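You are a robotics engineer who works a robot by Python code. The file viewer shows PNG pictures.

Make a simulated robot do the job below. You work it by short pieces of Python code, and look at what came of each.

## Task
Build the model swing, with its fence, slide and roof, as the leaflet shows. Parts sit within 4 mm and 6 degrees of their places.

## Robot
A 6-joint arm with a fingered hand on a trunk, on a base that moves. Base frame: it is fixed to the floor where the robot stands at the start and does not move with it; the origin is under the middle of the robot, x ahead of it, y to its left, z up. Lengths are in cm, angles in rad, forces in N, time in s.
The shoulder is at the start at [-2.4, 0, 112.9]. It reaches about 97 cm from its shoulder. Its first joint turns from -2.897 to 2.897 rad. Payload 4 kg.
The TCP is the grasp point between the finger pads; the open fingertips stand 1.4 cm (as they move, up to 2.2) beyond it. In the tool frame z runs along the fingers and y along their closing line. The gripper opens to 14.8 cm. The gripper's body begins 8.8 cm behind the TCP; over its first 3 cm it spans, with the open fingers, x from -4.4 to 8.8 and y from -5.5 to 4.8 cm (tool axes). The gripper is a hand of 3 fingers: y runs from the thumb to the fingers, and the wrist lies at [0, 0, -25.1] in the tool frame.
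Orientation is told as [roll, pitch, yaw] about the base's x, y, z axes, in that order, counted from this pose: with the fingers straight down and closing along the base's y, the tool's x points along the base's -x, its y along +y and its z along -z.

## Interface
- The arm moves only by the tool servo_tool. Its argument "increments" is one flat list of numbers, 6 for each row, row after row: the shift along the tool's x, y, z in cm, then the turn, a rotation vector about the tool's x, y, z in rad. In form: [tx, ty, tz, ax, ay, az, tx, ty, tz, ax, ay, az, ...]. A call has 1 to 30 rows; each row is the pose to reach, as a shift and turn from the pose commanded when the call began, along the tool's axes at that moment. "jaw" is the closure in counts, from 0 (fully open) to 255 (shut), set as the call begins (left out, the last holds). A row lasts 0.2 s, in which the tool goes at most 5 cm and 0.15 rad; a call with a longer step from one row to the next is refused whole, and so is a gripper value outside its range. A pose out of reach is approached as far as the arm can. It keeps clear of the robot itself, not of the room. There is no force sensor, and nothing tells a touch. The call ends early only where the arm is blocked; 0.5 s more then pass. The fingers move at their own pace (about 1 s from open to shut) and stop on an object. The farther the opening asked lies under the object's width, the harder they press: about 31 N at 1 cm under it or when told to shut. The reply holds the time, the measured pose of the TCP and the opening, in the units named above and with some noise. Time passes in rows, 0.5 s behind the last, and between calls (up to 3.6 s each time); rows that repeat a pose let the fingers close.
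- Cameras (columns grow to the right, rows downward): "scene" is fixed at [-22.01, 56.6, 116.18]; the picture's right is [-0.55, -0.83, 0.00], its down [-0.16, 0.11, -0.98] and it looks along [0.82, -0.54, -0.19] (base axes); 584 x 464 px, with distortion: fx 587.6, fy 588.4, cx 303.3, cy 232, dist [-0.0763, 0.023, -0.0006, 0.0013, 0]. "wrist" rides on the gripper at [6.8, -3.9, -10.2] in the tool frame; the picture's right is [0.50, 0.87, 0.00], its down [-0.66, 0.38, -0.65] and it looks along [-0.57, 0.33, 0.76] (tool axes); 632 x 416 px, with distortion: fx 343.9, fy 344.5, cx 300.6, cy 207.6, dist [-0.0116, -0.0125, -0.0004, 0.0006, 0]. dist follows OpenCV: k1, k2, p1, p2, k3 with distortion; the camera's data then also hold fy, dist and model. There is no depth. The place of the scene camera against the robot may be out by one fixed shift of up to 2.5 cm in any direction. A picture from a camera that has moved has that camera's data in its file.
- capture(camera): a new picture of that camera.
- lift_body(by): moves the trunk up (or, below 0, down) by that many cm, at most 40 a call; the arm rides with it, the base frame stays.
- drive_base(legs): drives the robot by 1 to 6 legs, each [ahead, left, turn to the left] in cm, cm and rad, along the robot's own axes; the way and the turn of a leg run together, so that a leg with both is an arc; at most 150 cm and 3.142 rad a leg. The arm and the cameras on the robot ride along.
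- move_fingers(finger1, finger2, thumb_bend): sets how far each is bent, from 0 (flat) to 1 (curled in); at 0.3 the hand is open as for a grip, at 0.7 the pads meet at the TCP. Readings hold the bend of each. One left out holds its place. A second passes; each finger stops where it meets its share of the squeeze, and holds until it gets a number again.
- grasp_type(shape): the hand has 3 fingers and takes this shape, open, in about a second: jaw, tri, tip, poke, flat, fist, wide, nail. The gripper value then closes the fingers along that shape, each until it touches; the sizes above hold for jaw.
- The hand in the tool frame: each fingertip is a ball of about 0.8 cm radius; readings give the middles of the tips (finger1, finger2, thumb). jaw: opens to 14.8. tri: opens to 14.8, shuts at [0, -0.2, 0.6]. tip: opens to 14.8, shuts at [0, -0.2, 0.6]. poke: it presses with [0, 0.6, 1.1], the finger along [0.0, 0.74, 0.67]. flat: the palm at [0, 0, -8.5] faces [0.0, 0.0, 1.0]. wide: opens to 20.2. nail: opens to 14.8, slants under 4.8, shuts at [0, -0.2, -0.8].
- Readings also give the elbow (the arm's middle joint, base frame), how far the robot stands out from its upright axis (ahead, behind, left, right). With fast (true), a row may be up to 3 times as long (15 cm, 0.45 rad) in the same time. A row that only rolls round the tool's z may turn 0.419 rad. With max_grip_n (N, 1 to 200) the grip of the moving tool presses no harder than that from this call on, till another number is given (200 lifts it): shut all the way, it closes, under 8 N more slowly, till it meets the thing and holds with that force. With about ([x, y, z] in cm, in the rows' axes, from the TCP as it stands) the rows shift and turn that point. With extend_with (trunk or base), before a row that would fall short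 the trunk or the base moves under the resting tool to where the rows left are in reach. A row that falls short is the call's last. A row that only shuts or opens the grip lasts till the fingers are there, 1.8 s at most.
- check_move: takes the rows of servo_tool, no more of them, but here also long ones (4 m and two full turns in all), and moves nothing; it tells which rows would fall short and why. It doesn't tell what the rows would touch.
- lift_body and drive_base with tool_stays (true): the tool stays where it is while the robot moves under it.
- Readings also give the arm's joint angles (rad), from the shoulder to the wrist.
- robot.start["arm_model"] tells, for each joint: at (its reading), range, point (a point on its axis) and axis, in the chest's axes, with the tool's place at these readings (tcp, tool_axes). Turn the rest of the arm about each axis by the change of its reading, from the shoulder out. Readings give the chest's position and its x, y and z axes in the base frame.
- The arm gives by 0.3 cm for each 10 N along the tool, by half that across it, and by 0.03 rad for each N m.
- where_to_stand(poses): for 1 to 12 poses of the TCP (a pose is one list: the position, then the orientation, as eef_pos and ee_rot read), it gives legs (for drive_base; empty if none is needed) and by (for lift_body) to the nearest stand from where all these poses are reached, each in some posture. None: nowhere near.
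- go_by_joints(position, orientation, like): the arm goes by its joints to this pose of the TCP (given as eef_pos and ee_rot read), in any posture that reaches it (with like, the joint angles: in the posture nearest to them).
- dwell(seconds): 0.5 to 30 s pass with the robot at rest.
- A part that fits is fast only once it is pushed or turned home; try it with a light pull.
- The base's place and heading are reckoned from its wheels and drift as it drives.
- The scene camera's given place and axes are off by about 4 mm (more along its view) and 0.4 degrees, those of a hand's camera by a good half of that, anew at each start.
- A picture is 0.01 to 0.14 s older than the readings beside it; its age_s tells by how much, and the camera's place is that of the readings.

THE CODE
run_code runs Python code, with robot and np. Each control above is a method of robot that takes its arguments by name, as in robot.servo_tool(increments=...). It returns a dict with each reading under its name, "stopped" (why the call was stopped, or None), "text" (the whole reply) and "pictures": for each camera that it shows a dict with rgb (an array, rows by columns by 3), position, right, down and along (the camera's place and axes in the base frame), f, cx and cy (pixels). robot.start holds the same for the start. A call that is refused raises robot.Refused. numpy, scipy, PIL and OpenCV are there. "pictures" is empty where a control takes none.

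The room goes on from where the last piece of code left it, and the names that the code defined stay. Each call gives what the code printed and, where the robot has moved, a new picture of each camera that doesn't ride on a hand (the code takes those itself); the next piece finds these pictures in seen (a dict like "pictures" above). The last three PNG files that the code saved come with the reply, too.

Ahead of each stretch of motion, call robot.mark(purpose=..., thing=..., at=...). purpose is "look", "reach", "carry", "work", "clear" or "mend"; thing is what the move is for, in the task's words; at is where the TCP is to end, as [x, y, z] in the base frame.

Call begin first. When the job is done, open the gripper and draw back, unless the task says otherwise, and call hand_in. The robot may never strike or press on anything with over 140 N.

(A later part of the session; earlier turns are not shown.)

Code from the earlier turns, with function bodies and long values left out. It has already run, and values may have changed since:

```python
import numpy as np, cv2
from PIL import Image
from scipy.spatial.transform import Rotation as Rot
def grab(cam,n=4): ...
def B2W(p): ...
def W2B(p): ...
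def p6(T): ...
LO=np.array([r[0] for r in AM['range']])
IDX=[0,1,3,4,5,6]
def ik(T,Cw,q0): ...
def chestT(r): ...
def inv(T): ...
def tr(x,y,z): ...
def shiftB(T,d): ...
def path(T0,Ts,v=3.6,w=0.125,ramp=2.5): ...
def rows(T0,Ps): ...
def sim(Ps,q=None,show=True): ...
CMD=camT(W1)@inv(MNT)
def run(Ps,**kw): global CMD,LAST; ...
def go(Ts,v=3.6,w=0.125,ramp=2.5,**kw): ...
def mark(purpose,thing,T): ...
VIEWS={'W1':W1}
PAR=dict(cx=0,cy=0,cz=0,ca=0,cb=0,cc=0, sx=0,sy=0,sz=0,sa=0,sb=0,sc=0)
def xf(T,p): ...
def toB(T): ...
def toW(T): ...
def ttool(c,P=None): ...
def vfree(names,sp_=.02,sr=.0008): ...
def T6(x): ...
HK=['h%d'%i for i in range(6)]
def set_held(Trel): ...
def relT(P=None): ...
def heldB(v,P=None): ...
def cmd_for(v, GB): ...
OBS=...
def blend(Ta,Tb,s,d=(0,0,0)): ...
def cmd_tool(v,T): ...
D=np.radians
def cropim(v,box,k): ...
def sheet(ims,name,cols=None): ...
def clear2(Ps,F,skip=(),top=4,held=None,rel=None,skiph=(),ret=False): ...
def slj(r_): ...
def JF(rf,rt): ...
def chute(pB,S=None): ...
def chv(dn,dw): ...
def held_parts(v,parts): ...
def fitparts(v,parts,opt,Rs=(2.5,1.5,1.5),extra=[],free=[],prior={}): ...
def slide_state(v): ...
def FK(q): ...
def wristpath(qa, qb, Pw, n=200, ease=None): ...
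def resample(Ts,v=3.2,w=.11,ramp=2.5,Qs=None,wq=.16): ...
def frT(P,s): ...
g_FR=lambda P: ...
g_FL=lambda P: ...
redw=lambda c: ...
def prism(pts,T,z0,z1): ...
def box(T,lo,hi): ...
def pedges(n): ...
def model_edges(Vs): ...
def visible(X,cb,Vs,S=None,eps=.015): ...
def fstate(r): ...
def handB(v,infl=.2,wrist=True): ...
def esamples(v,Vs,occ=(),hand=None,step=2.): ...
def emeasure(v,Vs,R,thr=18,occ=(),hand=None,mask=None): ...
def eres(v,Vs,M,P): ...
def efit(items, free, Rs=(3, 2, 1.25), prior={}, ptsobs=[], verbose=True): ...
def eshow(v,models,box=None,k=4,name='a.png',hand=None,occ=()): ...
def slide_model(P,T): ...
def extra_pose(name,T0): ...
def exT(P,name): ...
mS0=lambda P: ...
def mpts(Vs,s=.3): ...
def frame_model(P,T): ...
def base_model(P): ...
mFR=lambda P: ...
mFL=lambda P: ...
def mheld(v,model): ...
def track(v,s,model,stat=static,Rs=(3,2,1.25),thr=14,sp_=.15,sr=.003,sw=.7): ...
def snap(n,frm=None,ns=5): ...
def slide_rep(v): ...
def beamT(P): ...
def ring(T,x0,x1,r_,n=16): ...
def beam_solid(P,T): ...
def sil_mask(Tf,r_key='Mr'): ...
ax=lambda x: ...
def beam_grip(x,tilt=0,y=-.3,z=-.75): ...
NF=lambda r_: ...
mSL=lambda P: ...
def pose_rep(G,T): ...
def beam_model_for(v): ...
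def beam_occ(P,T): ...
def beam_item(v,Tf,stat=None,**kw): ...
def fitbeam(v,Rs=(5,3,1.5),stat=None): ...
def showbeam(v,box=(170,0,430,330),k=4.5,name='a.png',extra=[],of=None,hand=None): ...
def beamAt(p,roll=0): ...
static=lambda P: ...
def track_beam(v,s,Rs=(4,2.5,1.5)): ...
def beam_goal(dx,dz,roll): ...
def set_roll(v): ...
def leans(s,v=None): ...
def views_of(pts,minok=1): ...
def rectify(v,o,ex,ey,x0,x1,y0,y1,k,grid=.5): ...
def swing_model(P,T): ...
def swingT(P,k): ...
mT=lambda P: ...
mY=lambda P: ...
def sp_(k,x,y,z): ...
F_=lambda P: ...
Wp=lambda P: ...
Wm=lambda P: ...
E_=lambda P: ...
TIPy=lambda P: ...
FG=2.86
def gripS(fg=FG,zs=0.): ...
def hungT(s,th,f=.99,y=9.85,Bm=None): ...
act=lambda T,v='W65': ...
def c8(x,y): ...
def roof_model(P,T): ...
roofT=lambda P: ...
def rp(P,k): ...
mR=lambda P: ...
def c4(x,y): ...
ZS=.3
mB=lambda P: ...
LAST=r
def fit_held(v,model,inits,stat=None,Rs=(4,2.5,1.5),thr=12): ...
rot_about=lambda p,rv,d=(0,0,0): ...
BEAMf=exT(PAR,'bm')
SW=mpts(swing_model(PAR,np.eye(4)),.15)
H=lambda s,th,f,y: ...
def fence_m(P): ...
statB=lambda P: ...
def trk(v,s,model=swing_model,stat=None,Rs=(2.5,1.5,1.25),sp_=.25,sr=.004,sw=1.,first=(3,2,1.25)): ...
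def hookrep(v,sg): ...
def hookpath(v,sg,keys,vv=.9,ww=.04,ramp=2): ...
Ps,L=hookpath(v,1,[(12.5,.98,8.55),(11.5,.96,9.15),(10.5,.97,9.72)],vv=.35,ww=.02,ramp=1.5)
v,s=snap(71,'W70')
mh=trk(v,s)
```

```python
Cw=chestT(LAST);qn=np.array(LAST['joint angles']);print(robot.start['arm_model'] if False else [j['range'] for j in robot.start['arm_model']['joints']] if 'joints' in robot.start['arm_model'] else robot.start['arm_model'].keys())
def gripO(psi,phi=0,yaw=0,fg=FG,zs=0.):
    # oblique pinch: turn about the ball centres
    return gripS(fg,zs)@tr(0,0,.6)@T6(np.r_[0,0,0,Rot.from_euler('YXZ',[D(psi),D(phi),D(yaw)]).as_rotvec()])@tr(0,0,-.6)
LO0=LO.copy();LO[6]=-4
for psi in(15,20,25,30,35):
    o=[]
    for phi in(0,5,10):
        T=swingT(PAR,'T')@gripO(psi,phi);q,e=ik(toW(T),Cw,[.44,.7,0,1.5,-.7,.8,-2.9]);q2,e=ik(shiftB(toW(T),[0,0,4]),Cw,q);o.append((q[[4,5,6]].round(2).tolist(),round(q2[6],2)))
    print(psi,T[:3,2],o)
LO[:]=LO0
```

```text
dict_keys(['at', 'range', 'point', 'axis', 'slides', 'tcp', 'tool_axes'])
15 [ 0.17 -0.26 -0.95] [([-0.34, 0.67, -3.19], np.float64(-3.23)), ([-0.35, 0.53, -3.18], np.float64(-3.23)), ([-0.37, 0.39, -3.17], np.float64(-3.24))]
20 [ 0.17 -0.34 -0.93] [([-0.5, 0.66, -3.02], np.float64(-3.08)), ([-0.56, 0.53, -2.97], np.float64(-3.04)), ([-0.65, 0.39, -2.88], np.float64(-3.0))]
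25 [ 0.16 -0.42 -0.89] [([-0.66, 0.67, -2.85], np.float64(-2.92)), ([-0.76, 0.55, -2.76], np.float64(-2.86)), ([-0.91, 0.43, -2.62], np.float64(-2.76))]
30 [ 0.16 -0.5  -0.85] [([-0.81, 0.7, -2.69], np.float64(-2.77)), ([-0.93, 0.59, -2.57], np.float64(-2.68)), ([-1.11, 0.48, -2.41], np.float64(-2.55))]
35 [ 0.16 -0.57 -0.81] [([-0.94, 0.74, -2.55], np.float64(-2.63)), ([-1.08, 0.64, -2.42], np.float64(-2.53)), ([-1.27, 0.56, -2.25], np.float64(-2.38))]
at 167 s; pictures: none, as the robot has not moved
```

```python
print(robot.start['arm_model']['range'])
OBS['teal']=mpts(mT(PAR),.2);OBS['yellow']=mpts(swing_model(PAR,hungT(3.33,0,.99,9.79)),.2)
GT=gripO(25,3,0,fg=2.7,zs=0.)
TT=toW(swingT(PAR,'T')@GT);print(W2B(TT[:3,3]),clear2([TT],JF(2.8,2.8),top=3,ret=True))
for r_ in (2.8,1.4):print([xf(GT,np.array([[r_*np.cos(D(a)),r_*np.sin(D(a)),.6]]))[0].round(2).tolist() for a in(30,150,270)])
relX=rot_about([0,0,.6],[D(10.5),0,0],(0,.2,0))@inv(gripO(25,0,0,fg=2.7))
q=None
for k in [(30,-1.3,11.7),(26,2.45,11.35),(20,2.45,8.5),(13,1.2,8.35),(10,.99,9.79),(7,.99,9.79)]:
    T=toW(H(-1,*k))@inv(relX);q,e=ik(T,Cw,qn);print(k,W2B(T[:3,3]),q[IDX],clear2([T],fstate(LAST),ret=True,top=3),clear2([T],JF(2.25,2.25),ret=True,top=1))
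Tpre=TT@tr(0,0,-6.5)
R1=shiftB(CMD,[-1.6,0,0]);R2=shiftB(CMD,[-4.2,-.3,.9])
R3=blend(CMD,Tpre,.2);R3[:3,3]=B2W(np.array([53.5,11.5,96.]))
R4=blend(CMD,Tpre,.62);R4[:3,3]=B2W(np.array([53.,-14,98.5]))
Ps=path(CMD,[R1,R2,R3,R4,Tpre],v=3.4,w=.1,ramp=4);Q=sim(Ps);print(Q[:,IDX])
Pd=path(CMD,[R1,R2,R3,R4,Tpre],v=.5,w=.03,ramp=1);clear2([act(T,v) for T in Pd],JF(2.25,2.25),skip=('yellow',),top=6)
print(robot.check_move(increments=rows(CMD,Ps))['text'][:400])
```

```text
[[-2.86234, 2.86234], [-1.46608, 2.05949], [0.0, 0.0], [0.03491, 2.56563], [-2.86234, 2.86234], [-2.00713, 2.00713], [-3.00197, 3.00197]]
[ 59.38 -40.7   88.64] [('hand-board', (0.26, 0, [-2.4, 1.4, 0.6])), ('hand-teal', (0.42, 0, [-2.4, 1.4, 0.6])), ('hand-rails', (3.71, 0, [-4.8, 2.8, -4.0]))]
[[3.06, -1.26, -2.23], [1.01, -1.26, 2.17], [2.23, 2.94, 0.06]]
[[2.58, -0.56, -1.11], [1.55, -0.56, 1.08], [2.17, 1.54, 0.03]]
(30, -1.3, 11.7) [56.71  9.76 92.7 ] [-0.85  0.71  1.86 -1.41  1.02 -0.86] [('hand-plate', (4.07, 0, [-1.2, 0.7, 0.6])), ('hand-roof', (4.6, 0, [-4.4, 2.5, -4.2])), ('hand-board', (4.77, 0, [-1.2, 0.7, 0.6]))] [('hand-plate', (3.61, 0, [-1.9, 1.1, 0.6]))]
(26, 2.45, 11.35) [60.79  9.7  90.76] [-0.8   0.8   1.76 -1.51  1.03 -0.8 ] [('hand-plate', (1.64, 0, [-1.2, 0.7, 0.6])), ('hand-sockR', (2.16, 0, [1.3, 0.7, 0.7])), ('hand-frameR', (2.3, 0, [1.3, 0.7, 0.7]))] [('hand-plate', (1.14, 0, [-1.9, 1.1, 0.6]))]
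(20, 2.45, 8.5) [62.81  9.64 92.98] [-0.79  0.8   1.75 -1.6   1.08 -0.74] [('hand-yellow', (1.27, 0, [-2.9, 1.7, -2.2])), ('hand-frameR', (1.89, 0, [1.3, 0.7, 0.7])), ('hand-beam', (2.37, 0, [-0.0, -4.5, -4.0]))] [('hand-yellow', (0.87, 0, [-3.1, 1.8, -1.8]))]
(13, 1.2, 8.35) [62.57  9.65 93.11] [-0.81  0.84  1.77 -1.69  1.18 -0.58] [('hand-yellow', (1.37, 0, [-2.9, 1.7, -2.2])), ('hand-frameR', (1.9, 0, [1.3, 0.7, 0.7])), ('hand-slide', (2.77, 0, [1.3, 0.7, 0.7]))] [('hand-yellow', (0.95, 0, [-2.8, 1.6, -1.2]))]
(10, 0.99, 9.79) [62.5   9.66 91.57] [-0.81  0.9   1.76 -1.74  1.23 -0.5 ] [('hand-yellow', (1.1, 0, [-2.9, 1.7, -2.2])), ('hand-frameR', (1.88, 0, [1.6, 0.9, 0.1])), ('hand-plate', (1.91, 0, [-4.4, 2.5, -4.2]))] [('hand-yellow', (0.8, 0, [-3.1, 1.8, -1.8]))]
(7, 0.99, 9.79) [62.97  9.65 91.41] [-0.81  0.93  1.75 -1.77  1.27 -0.45] [('hand-yellow', (0.66, 0, [-2.9, 1.7, -2.2])), ('hand-plate', (1.62, 0, [-4.4, 2.5, -4.2])), ('hand-frameR', (1.83, 0, [1.9, 1.1, -0.4]))] [('hand-yellow', (0.43, 0, [-3.1, 1.8, -1.8]))]
n 23 maxerr 0.00 maxstep [0.1  0.11 0.09 0.16 0.09 0.25] end [ 0.21  0.52  1.76 -0.64  0.69 -2.85] min|q6| 0.43 margin 0.15
[[-0.81  0.84  1.92 -2.21  1.1  -0.31]
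 [-0.83  0.83  1.95 -2.19  1.12 -0.29]
 [-0.87  0.81  2.01 -2.17  1.15 -0.28]
 [-0.89  0.72  2.08 -2.1   1.09 -0.33]
 [-0.89  0.61  2.15 -2.01  1.   -0.42]
 [-0.88  0.52  2.21 -1.92  0.92 -0.52]
 [-0.84  0.44  2.28 -1.87  0.85 -0.6 ]
 [-0.78  0.37  2.32 -1.84  0.78 -0.69]
 [-0.7   0.3   2.36 -1.8   0.71 -0.8 ]
 [-0.62  0.25  2.37 -1.75  0.64 -0.92]
 [-0.53  0.21  2.38 -1.68  0.57 -1.07]
 [-0.43  0.19  2.37 -1.59  0.51 -1.25]
 [-0.34  0.17  2.34 -1.46  0.46 -1.47]
 [-0.24  0.17  2.31 -1.3   0.44 -1.72]
 [-0.15  0.19  2.27 -1.14  0.43 -1.96]
 [-0.07  0.22  2.21 -0.99  0.44 -2.18]
 [-0.    0.26  2.14 -0.88  0.47 -2.37]
 [ 0.06  0.31  2.06 -0.79  0.51 -2.53]
 [ 0.12  0.38  1.97 -0.72  0.56 -2.66]
 [ 0.16  0.44  1.89 -0.68  0.62 -2.75]
 [ 0.19  0.48  1.82 -0.65  0.66 -2.81]
 [ 0.21  0.51  1.78 -0.64  0.68 -2.84]
 [ 0.21  0.52  1.76 -0.64  0.69 -2.85]]
   hand-frameL (0.5, 0, [-2.2, 1.3, 0.0])
   hand-sockL (1.14, 0, [-2.2, 1.3, 0.0])
   hand-roof (2.16, 4, [0.0, 3.3, -10.0])
   hand-plate (2.39, 0, [1.9, 1.1, 0.6])
   hand-board (3.45, 1, [4.9, 2.8, -4.4])
   hand-teal (3.53, 127, [-1.9, 1.1, 0.6])
every row is in reach
fingertips at the last pose, as now bent (base frame): [[69.7, -7.5, 94.4], [68.7, -5.5, 93.5], [70.3, -5.8, 94.2]]
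at 167 s; pictures: scene
```

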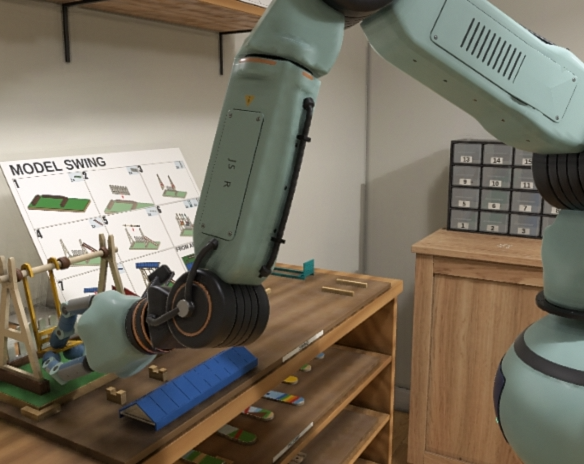

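```python
GT=gripO(24,4,0,fg=2.83,zs=0.);TT=toW(swingT(PAR,'T')@GT);Tpre=TT@tr(0,0,-6.5)
R3=blend(CMD,Tpre,.2);R3[:3,3]=B2W(np.array([53.5,11.5,96.]))
R4=blend(CMD,Tpre,.62);R4[:3,3]=B2W(np.array([53.,-14,98.5]))
Pd=[CMD]+path(CMD,[R1,R2,R3,R4,Tpre],v=.5,w=.03,ramp=1);Qd=sim(Pd,show=False)
Ps,idx=resample(Pd,v=3.4,w=.1,ramp=4,Qs=Qd,wq=.19);Q=sim(Ps);print([W2B(T[:3,3]).round(1).tolist() for T in Ps[:5]])
mark('clear','yellow swing',R2)
r=run([CMD.copy()],jaw=205);print(r['fingertips'])
c=grab('wrist',1);Image.fromarray(c['rgb']).resize((1264,832),Image.BICUBIC).save('c.png')
if min(f[0] for f in fstate(r))>1.7:
    mark('reach','teal swing',TT)
    r=run(Ps);v,s=snap(72)
    sheet([eshow(v,[mT],(0,0,632,416),2.2,None)],'a.png');sheet([cropim(s,(0,220,200,420),6)],'b.png')
```

```text
n 24 maxerr 0.00 maxstep [0.1  0.11 0.09 0.13 0.09 0.19] end [ 0.22  0.51  1.78 -0.62  0.66 -2.88] min|q6| 0.41 margin 0.12
[[62.0, 16.8, 91.6], [60.7, 16.8, 91.6], [58.7, 16.7, 92.2], [56.7, 15.4, 93.6], [54.7, 13.3, 95.2]]
t 168.1 stop None posB [62.09 16.88 91.54] err [-0.33  0.07 -0.08] rot [0.002, -0.002, 0.0] w 3.06 bend [0.62, 0.62, 0.62] q [-0.812, 0.84, 0.0, 1.925, -2.21, 1.103, -0.309]
[[1.93, 1.17, 0.59], [-1.99, 1.15, 0.64], [0.07, -2.22, 0.56]]
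t 173.2 stop None posB [ 58.7  -37.87  94.72] err [-0.27  0.19  0.02] rot [-0.004, -0.005, 0.001] w 3.0 bend [0.62, 0.62, 0.62] q [0.225, 0.503, 0.0, 1.785, -0.614, 0.661, -2.882]
W72 tool-cmd [-0.07  0.1   0.04] [-0.0028, -0.0023, 0.0008] sd [0. 0. 0.]
at 173 s; pictures: scene, c.png, a.png, b.png
```

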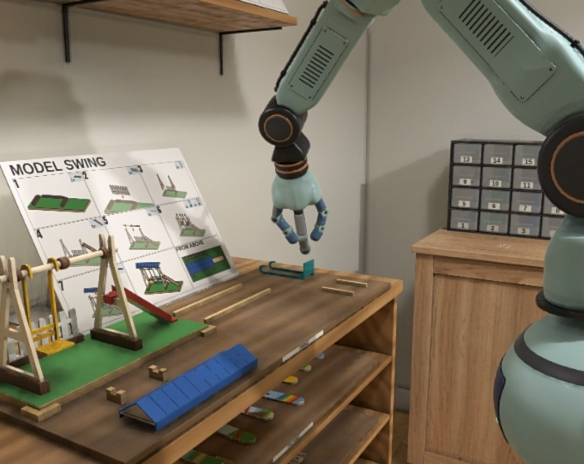

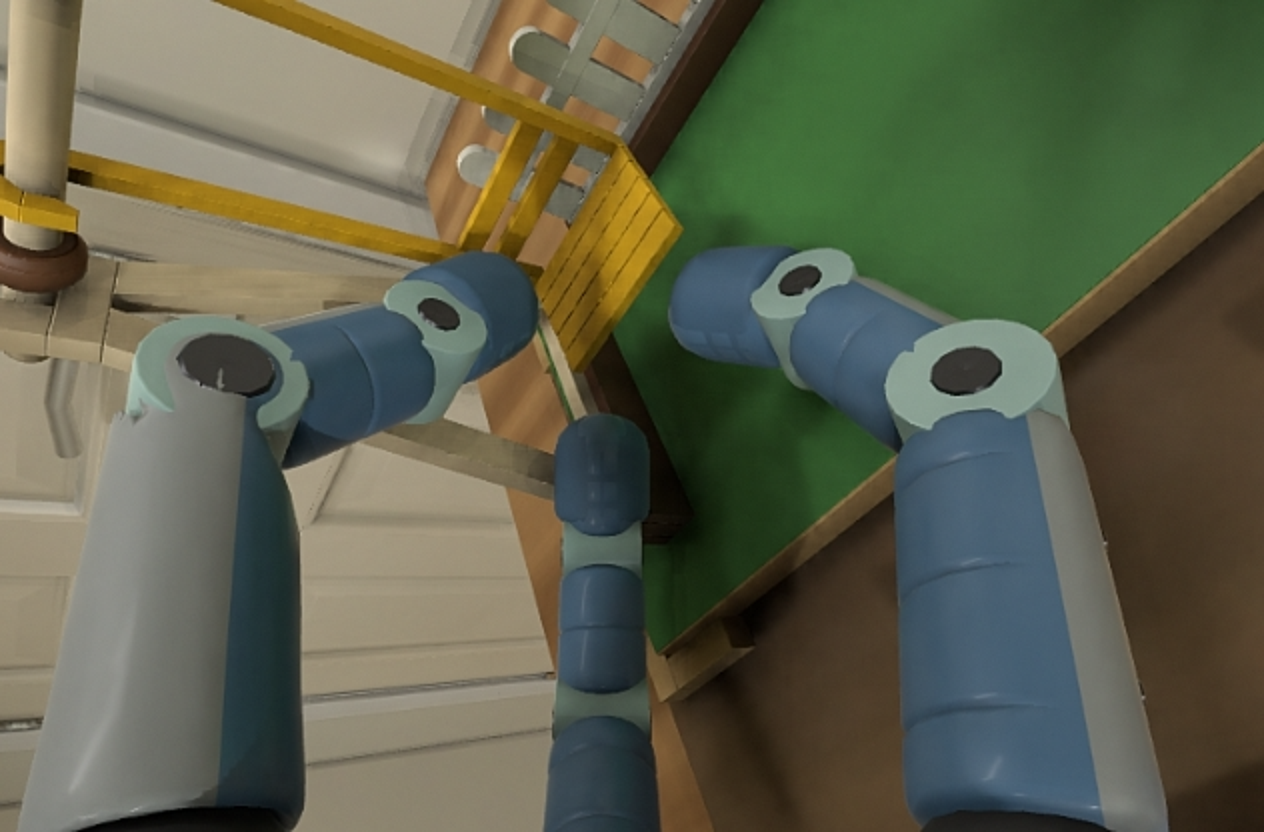

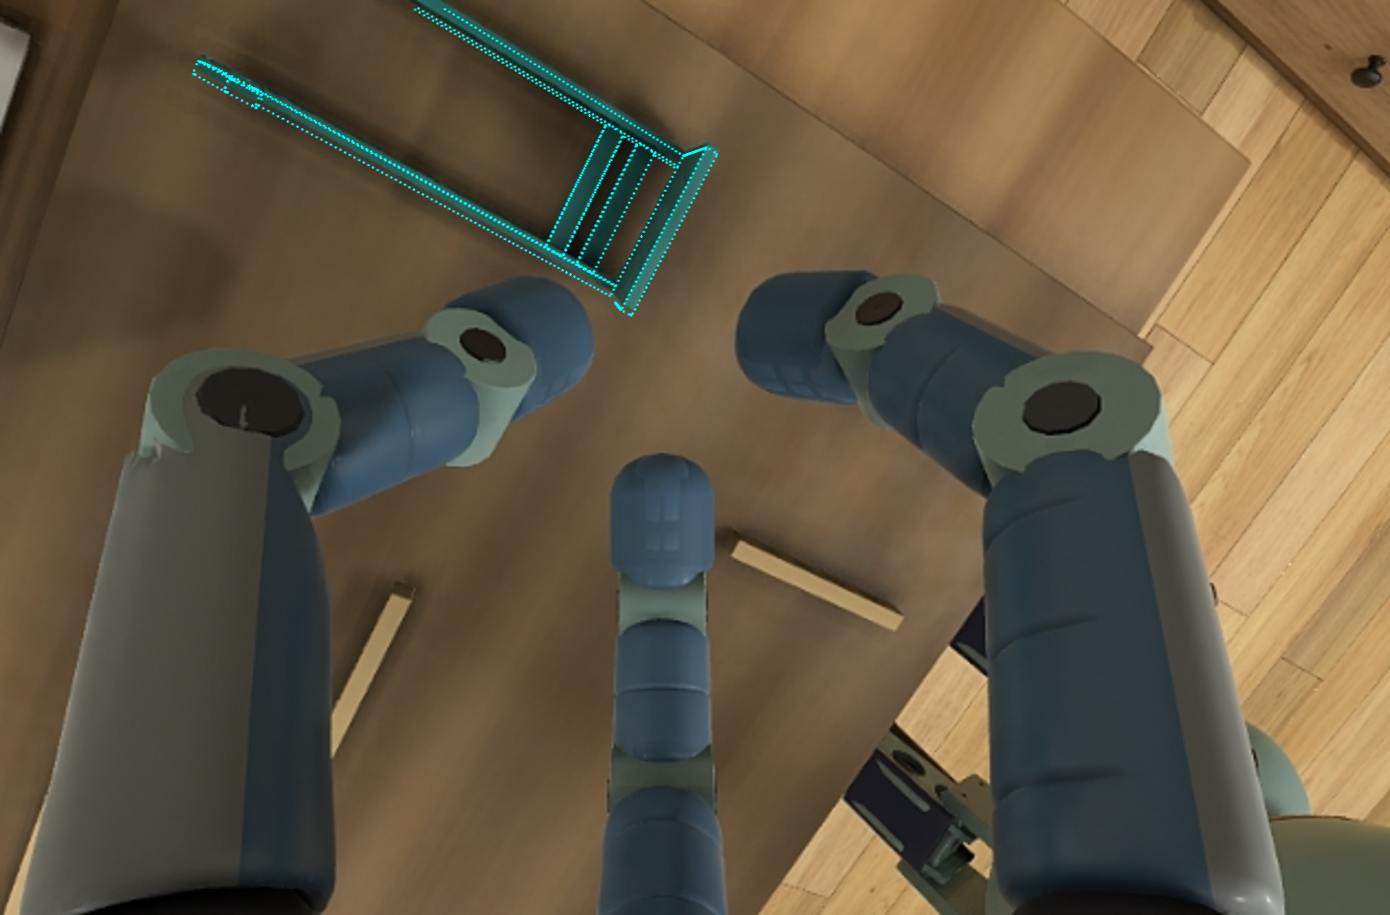

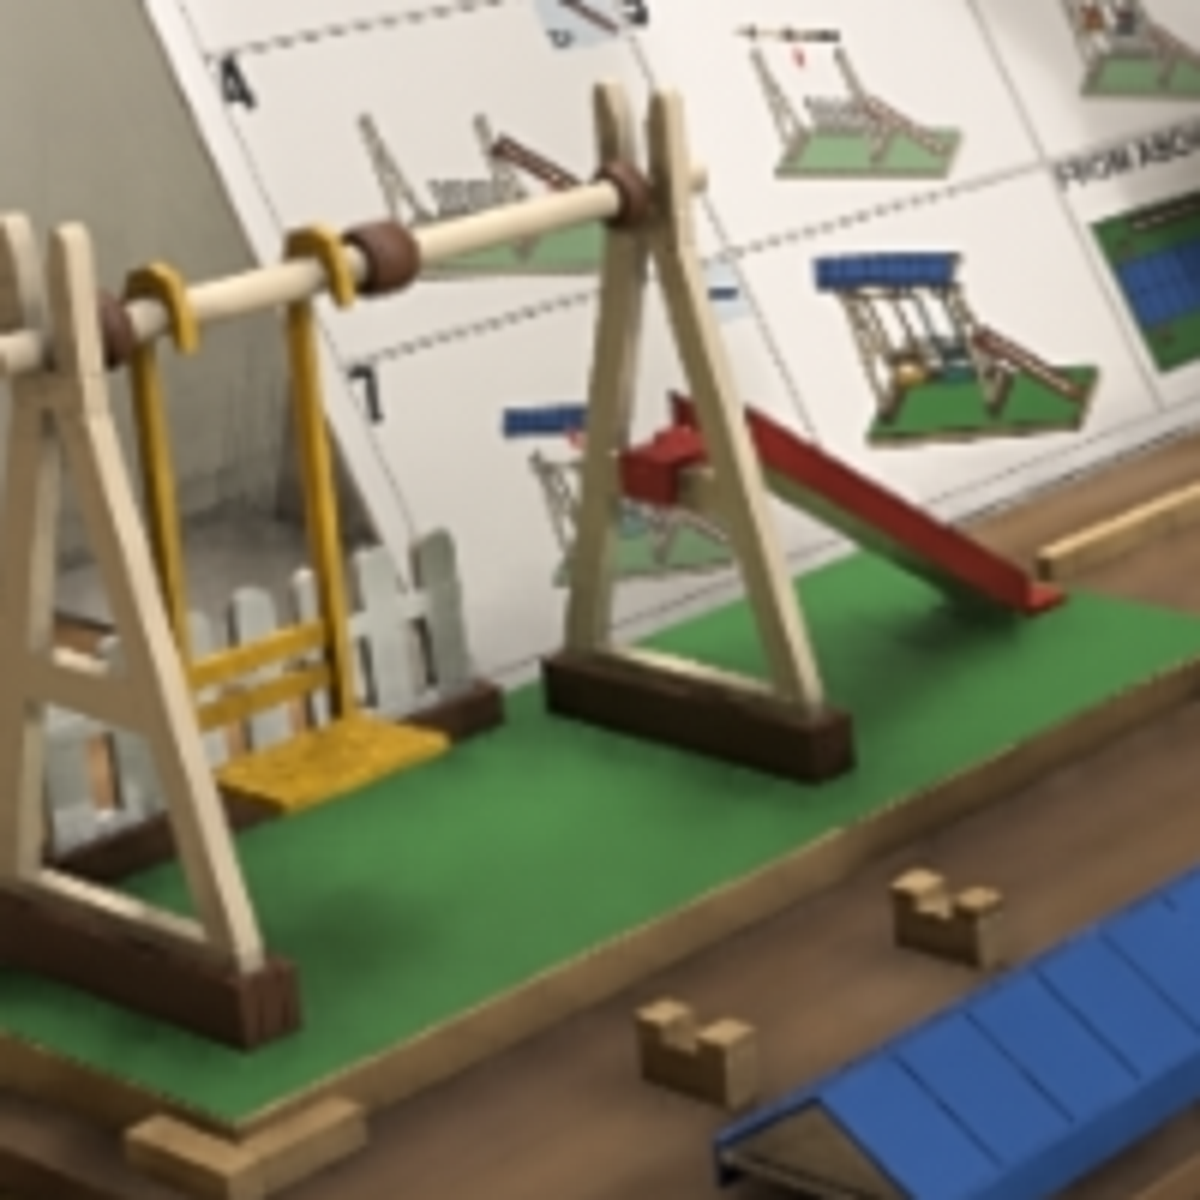

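```python
PAR.update(hYs=3.33,hYth=0.,hYy=9.79)
mHY=lambda P:swing_model(P,hungT(P['hYs'],P['hYth'],.99,P['hYy']))
best=[]
for t0 in(-3,-1.5,0,1.5,3):
    PAR.update(hYs=3.33,hYth=t0,hYy=9.79);Ms=efit([(s,mHY,dict(thr=12,occ=lambda P:static(P)+mB(P)))],['hYs','hYth','hYy'],Rs=(2,1.25),verbose=False)
    e=np.abs(eres(s,mHY(PAR),Ms[0],PAR));best.append((int((e<.5).sum()),[round(PAR[k],2) for k in('hYs','hYth','hYy')]))
print(best);PAR.update(zip(('hYs','hYth','hYy'),max(best)[1]))
fr,pr=vfree([v],.2,.003)
efit([(v,mT,dict(thr=10))],fr,Rs=(2.5,1.5,1.25),prior=pr);print(np.round([PAR[k] for k in fr],3).tolist())
pose_rep(GT@tr(0,0,-6.5),inv(swingT(PAR,'T'))@toB(ttool(VIEWS[v])))
sheet([eshow(v,[mT],(80,0,340,160),5,None)],'a.png');sheet([eshow(s,[mHY,mB],(0,245,100,365),8,None,occ=static(PAR)),eshow(s,[mT],(250,240,330,290),8,None)],'b.png')
```

```text
[(205, [3.36, 0.33, 9.81]), (225, [3.37, 0.91, 9.8]), (227, [3.37, 0.94, 9.8]), (237, [3.37, 0.94, 9.8]), (245, [3.37, 0.95, 9.8])]
[('W72', 960, 0.13)]
[-0.179, 0.016, -0.043, 0.001, 0.004, -0.001]
offset [-0.21  0.11 -0.  ] rot [-0.1  0.1 -0. ]
at 173 s; pictures: a.png, b.png
```

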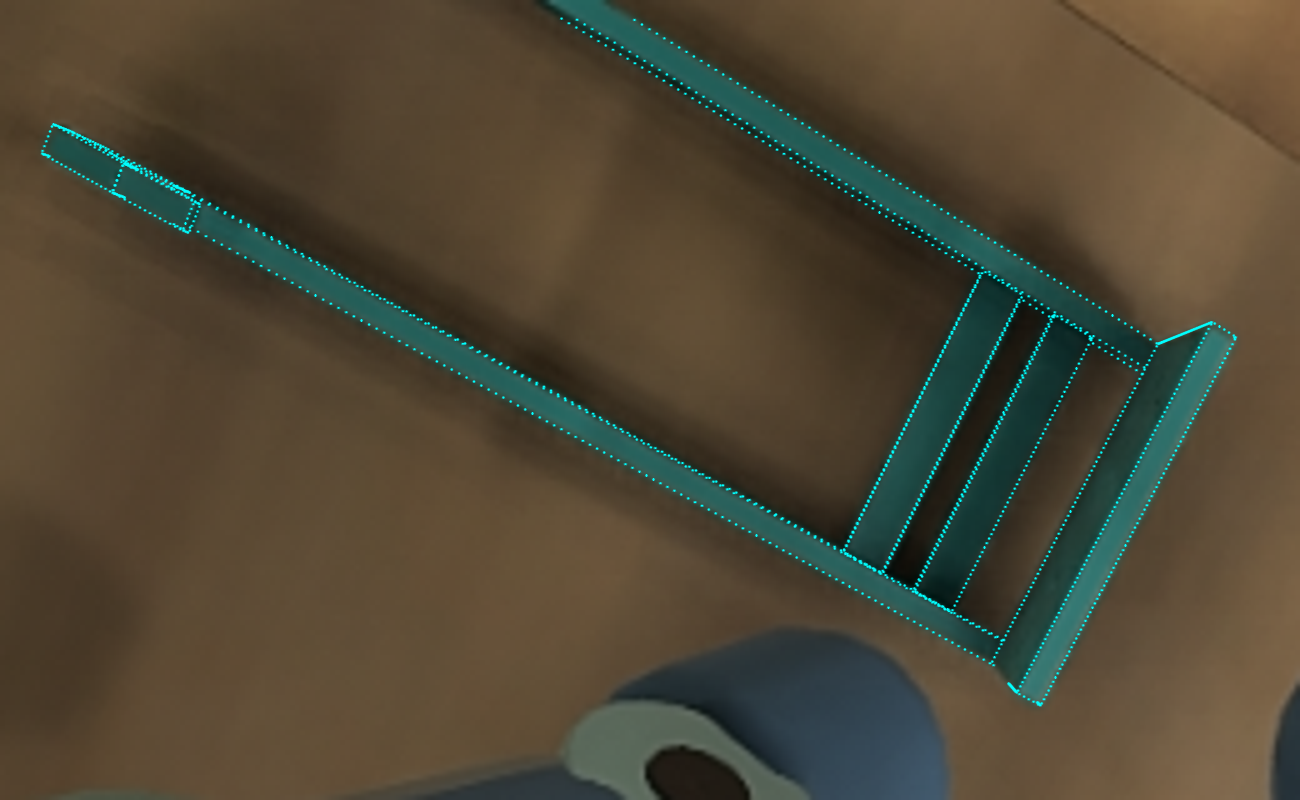

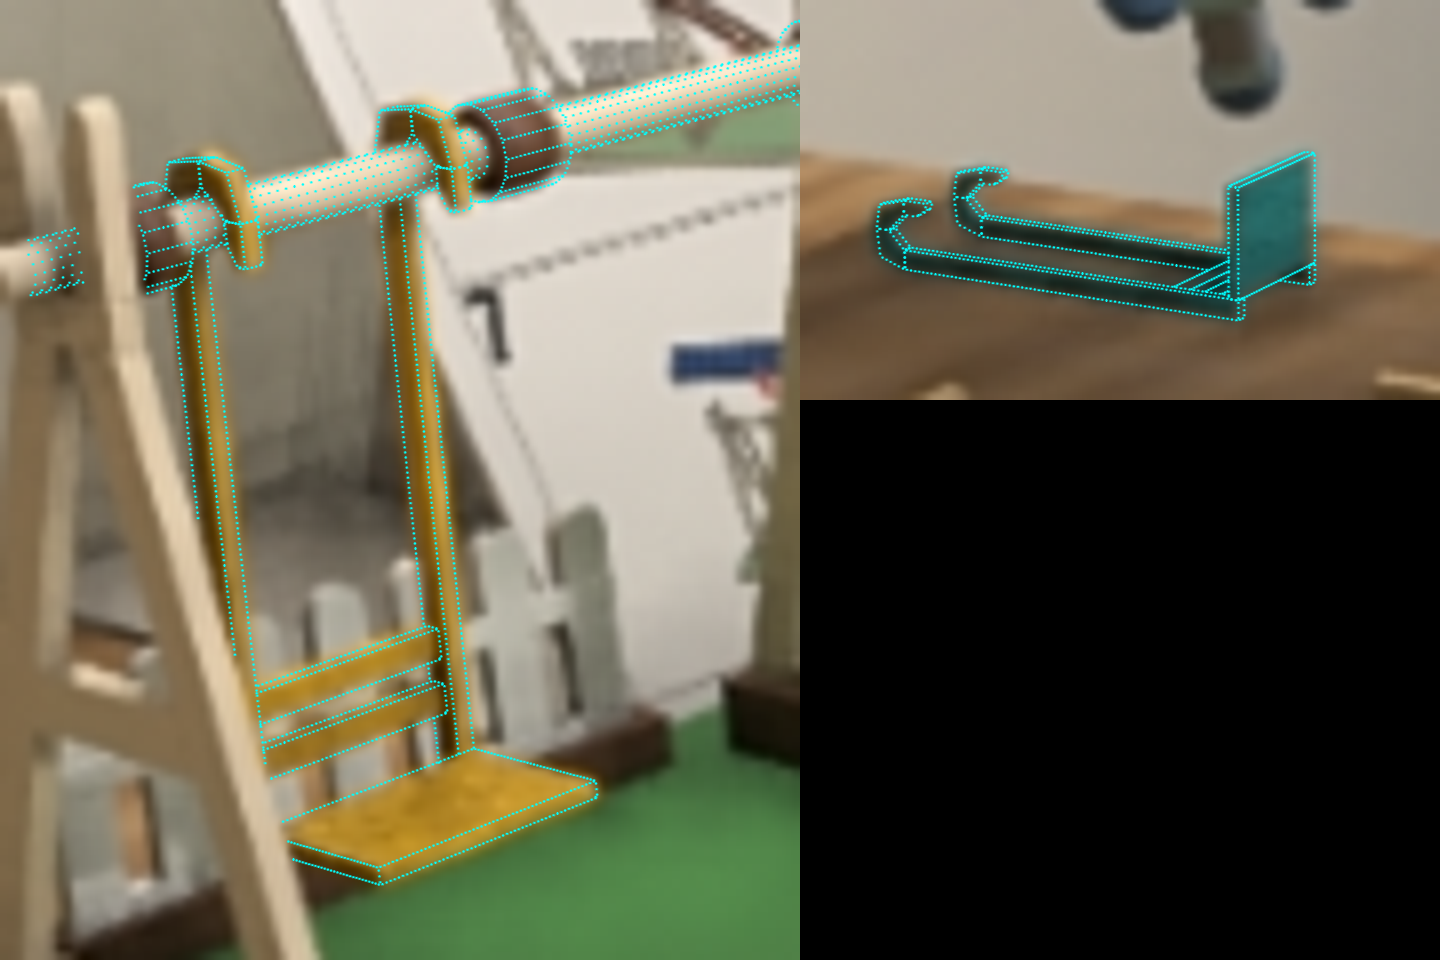

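```python
OBS['yellow']=mpts(mHY(PAR),.2)
Tc=shiftB(cmd_tool(v,TT),[-.17,0,0])
Ps=path(CMD,[Tc@tr(0,0,-2.6),Tc],v=1.3,w=.05,ramp=2.5);sim(Ps)
r=run(Ps,jaw=198);print(r['fingertips'])
v,s=snap(73,'W72')
fr,pr=vfree([v],.2,.003)
efit([(v,mT,dict(thr=10))],fr,Rs=(4,2.5,1.5,1.25),prior=pr);print(np.round([PAR[k] for k in fr],3).tolist())
Dm=inv(swingT(PAR,'T'))@toB(ttool(VIEWS[v]));pose_rep(GT,Dm);print(xf(Dm,np.array(r['fingertips'])))
sheet([eshow(v,[mT],(0,0,632,416),2.2,None)],'a.png');sheet([eshow(s,[mT],(250,230,340,290),10,None,hand=v)],'b.png')
```

```text
n 8 maxerr 0.00 maxstep [0.01 0.02 0.01 0.01 0.02 0.01] end [ 0.27  0.64  1.75 -0.7   0.56 -2.82] min|q6| 0.56 margin 0.13
t 175.1 stop None posB [ 59.13 -40.84  88.96] err [-0.19  0.06  0.09] rot [-0.002, -0.002, -0.001] w 3.38 bend [0.61, 0.61, 0.61] q [0.274, 0.634, 0.0, 1.754, -0.698, 0.562, -2.824]
[[2.1, 1.19, 0.64], [-2.12, 1.19, 0.51], [-0.07, -2.41, 0.59]]
W73 tool-cmd [ 0.   -0.08  0.  ] [-0.0027, 0.0001, -0.0011] sd [0. 0. 0.]
[('W73', 1181, 0.15)]
[-0.095, 0.143, -0.033, -0.001, -0.001, 0.0]
offset [ 0.1   0.12 -0.04] rot [-0.1 -0.1 -0. ]
[[ 3.04 -1.16 -2.05]
 [ 1.45 -1.17  1.86]
 [ 2.43  2.42  0.06]]
at 175 s; pictures: scene, a.png, b.png
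```

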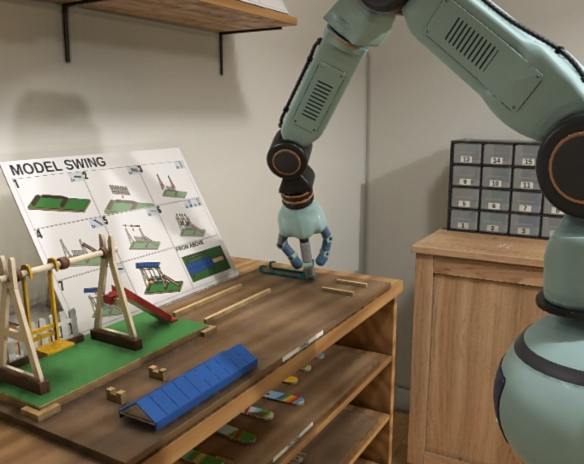

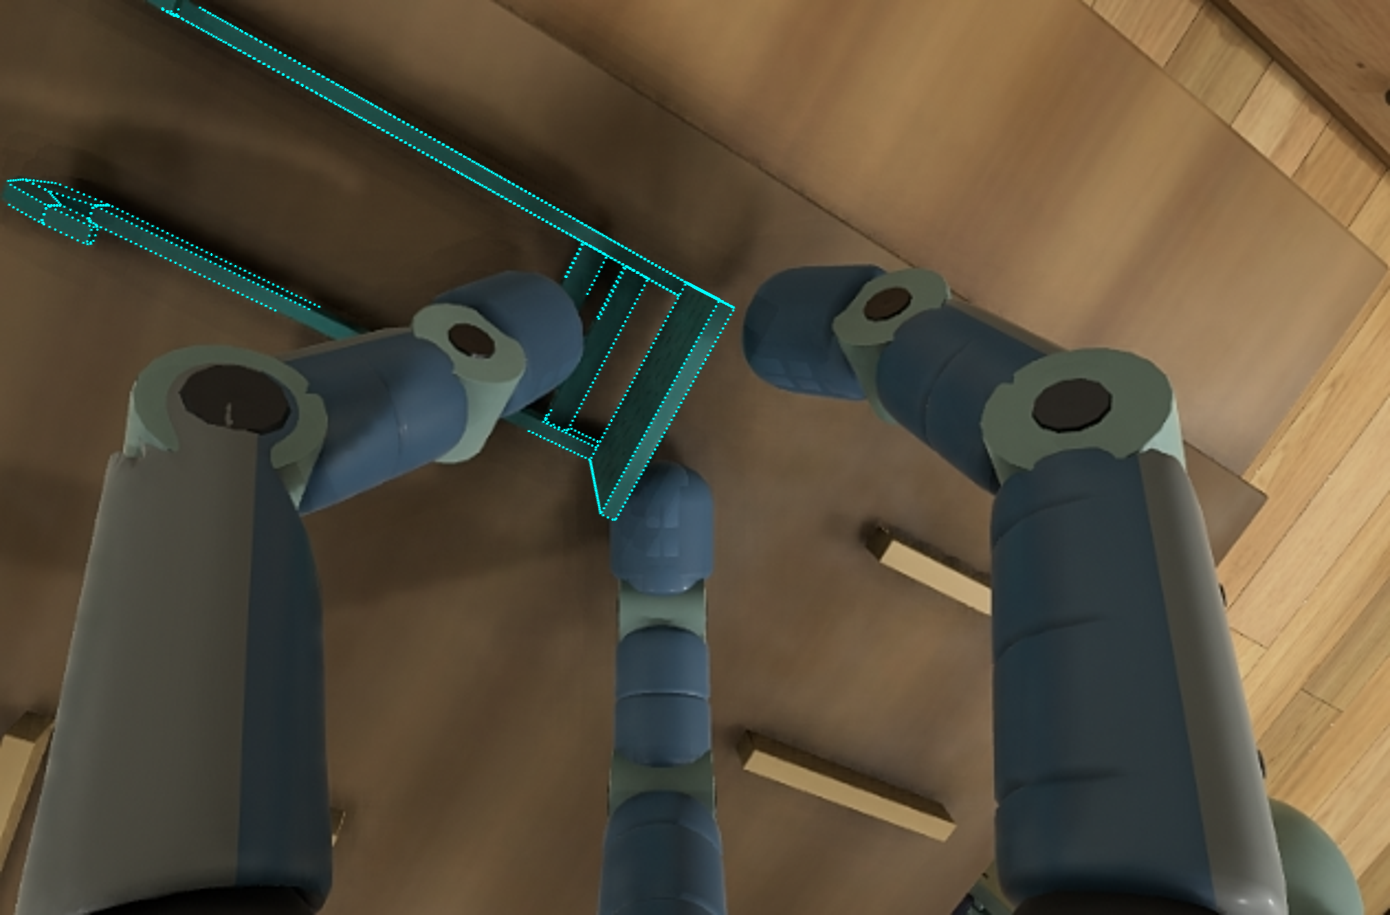

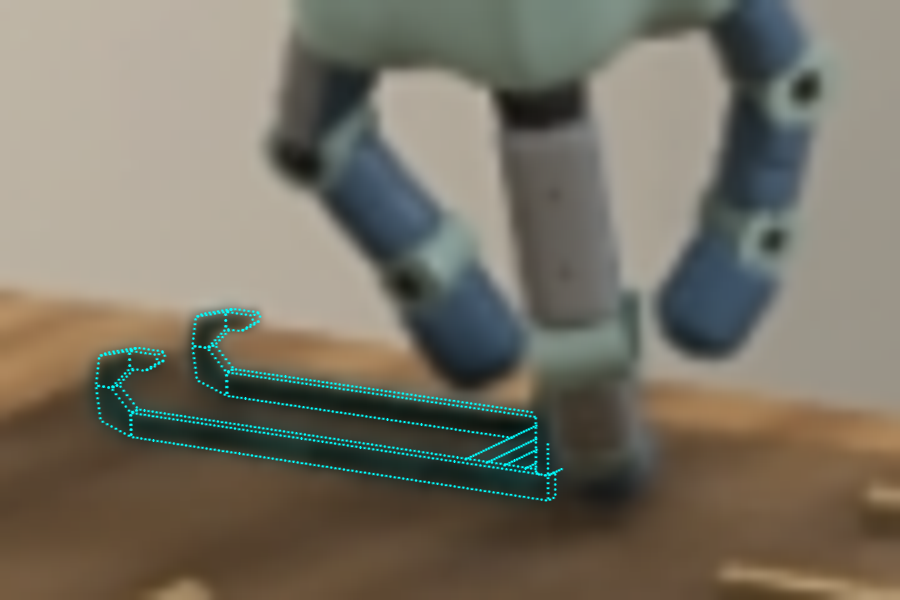

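```python
r=robot.move_fingers(finger1=.672,finger2=.672,thumb_bend=.77);LAST=r;print(r['bend'],r['fingertips'],r['width'])
Tl=shiftB(CMD,[0,.8,3.])
mark('carry','teal swing',toW(H(-1,11,.99,9.79))@inv(relX))
r=go(Tl,v=1.2,ramp=2);print(r['fingertips'])
v,s=snap(74,'W73')
rel0=inv(toB(ttool(VIEWS['W73'])))@swingT(PAR,'T');set_held(rel0)
fit_held(v,swing_model,[rot_about([0,0,.55],[D(a),0,D(c_)],(0,.3,0)) for a in(10,12,14,16) for c_ in(-2,0,2)])
mh=mheld(v,swing_model);efit([(v,mh,dict(thr=10))],HK,Rs=(1.5,1.25));set_held(relT())
pose_rep(GT,inv(relT()));print(xf(inv(relT()),np.array(r['fingertips'])))
sheet([eshow(v,[mh],(0,0,632,416),2.2,None)],'a.png');sheet([eshow(s,[mh],(245,205,345,290),9,None,hand=v)],'b.png')
```

```text
[0.66, 0.66, 0.71] [[1.21, 0.94, 0.74], [-1.14, 0.93, 0.68], [0.03, -0.47, 0.4]] 0.39
t 177.9 stop None posB [ 59.06 -40.11  92.  ] err [-0.26 -0.02  0.13] rot [-0.003, -0.001, -0.001] w 0.32 bend [0.66, 0.66, 0.71] q [0.264, 0.569, 0.0, 1.761, -0.646, 0.609, -2.878]
[[1.16, 0.78, 0.71], [-1.19, 0.84, 0.71], [0.03, -0.47, 0.4]]
W74 tool-cmd [ 0.01  0.12 -0.02] [-0.0033, 0.0005, 0.0005] sd [0. 0. 0.]
[750, 749, 738, 563, 340, 322, 298, 276, 250, 239, 187, 127]
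[('W74', 911, 0.19)]
offset [ 0.15 -0.31 -0.08] rot [-13.5   0.5   0.9]
[[ 2.89 -0.51 -1.13]
 [ 1.92 -0.53  1.01]
 [ 2.51  0.79 -0.08]]
at 178 s; pictures: scene, a.png, b.png
```

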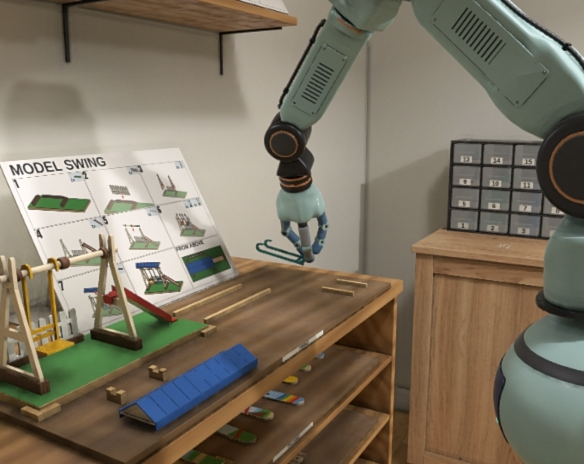

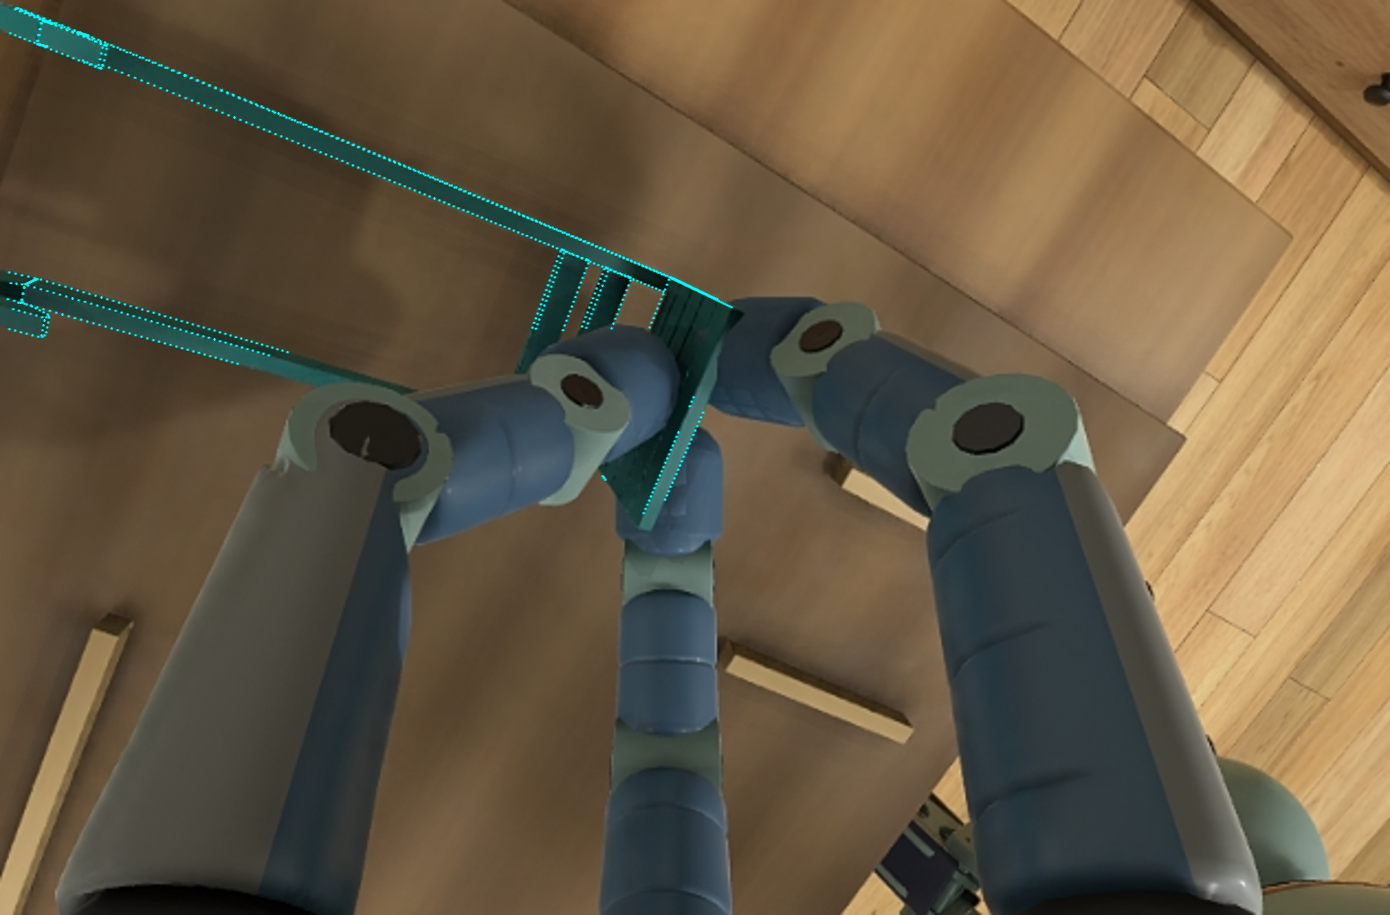

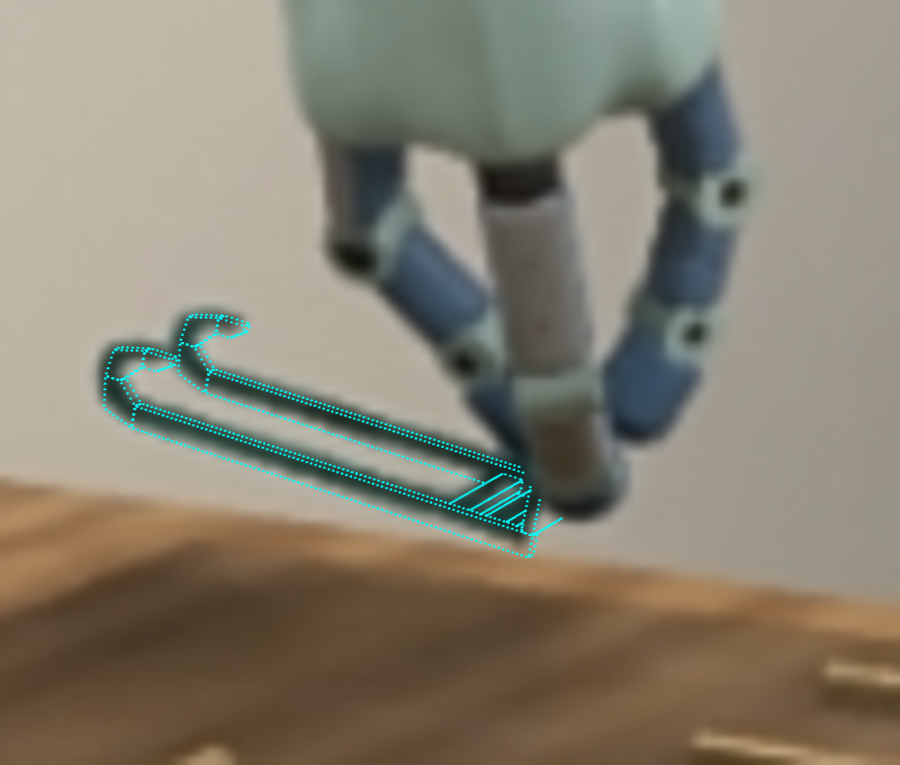

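```python
OBS.pop('teal',None)
Tp=cmd_for('W69',H(-1,30,-1.4,11.7));print(W2B(Tp[:3,3]))
K=[]
for t,p in[(.08,(57.5,-35.5,94.3)),(.42,(52.5,-14,97)),(.8,(51.3,4,95.8)),(.94,(53.6,9.2,94.3))]:
    T=blend(CMD,Tp,t);T[:3,3]=B2W(np.array(p,float));K.append(T)
Pd=[CMD]+path(CMD,K+[Tp],v=.5,w=.03,ramp=1);Qd=sim(Pd,show=False)
Ps,idx=resample(Pd,v=2.9,w=.09,ramp=4,Qs=Qd,wq=.18);Q=sim(Ps)
L=clear2(Pd,fstate(LAST),held=SW,top=7,ret=True);print(L)
ck=robot.check_move(increments=rows(CMD,Ps[:30]))['text'];print(ck[:100])
if L[0][1][0]>.8 and ck.startswith('every row'):
    r=run(Ps);print(r['fingertips'])
    v,s=snap(75,'W69');statB=lambda P:static(P)+mR(P)+mHY(P)
    mh=trk(v,s);hookrep(v,-1);pose_rep(GT,inv(relT()))
    sheet([eshow(v,[mh,static,mHY,mB],(0,0,632,416),2.2,None)],'a.png');sheet([eshow(s,[mh,mB],(0,220,170,370),7,None,hand=v)],'b.png')
```

```text
[56.44  9.84 92.97]
n 24 maxerr 0.00 maxstep [0.08 0.07 0.07 0.06 0.05 0.14] end [-0.86  0.71  1.87 -1.43  1.04 -0.82] min|q6| 0.53 margin 0.14
[('part-beam', (1.22, 112)), ('part-frameR', (2.0, 112)), ('part-yellow', (2.74, 112)), ('part-board', (2.96, 0)), ('hand-board', (3.86, 0, [-1.3, 0.7, 0.7])), ('part-plate', (4.01, 112)), ('part-sockR', (4.06, 112))]
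every row is in reach
fingertips at the last pose, as now bent (base frame): [[45.1, 33.7, 92.1], [4
t 183.0 stop None posB [56.41  9.93 92.9 ] err [-0.03  0.1  -0.07] rot [-0.005, 0.0, 0.0] w 0.3 bend [0.67, 0.66, 0.71] q [-0.864, 0.703, 0.0, 1.873, -1.428, 1.035, -0.826]
[[1.23, 0.8, 0.62], [-1.23, 0.79, 0.58], [-0.05, -0.63, 0.39]]
W75 tool-cmd [-0.1   0.16  0.02] [-0.0027, -0.0018, -0.0011] sd [0. 0. 0.]
[('W75', 953, 0.19), ('W75', 1271, 0.28), ('S75', 151, 0.29)]
W75 delta [0.306, -0.158, 0.06, -0.005, -0.006, 0.002]
beam (f,y) at +v hook, -v hook [[-1.06, 11.66], [-1.05, 11.68]]  s -3.41 theta 31.7
offset [ 0.13 -0.24 -0.04] rot [-11.9   0.8   1.2]
at 183 s; pictures: scene, a.png, b.png
```

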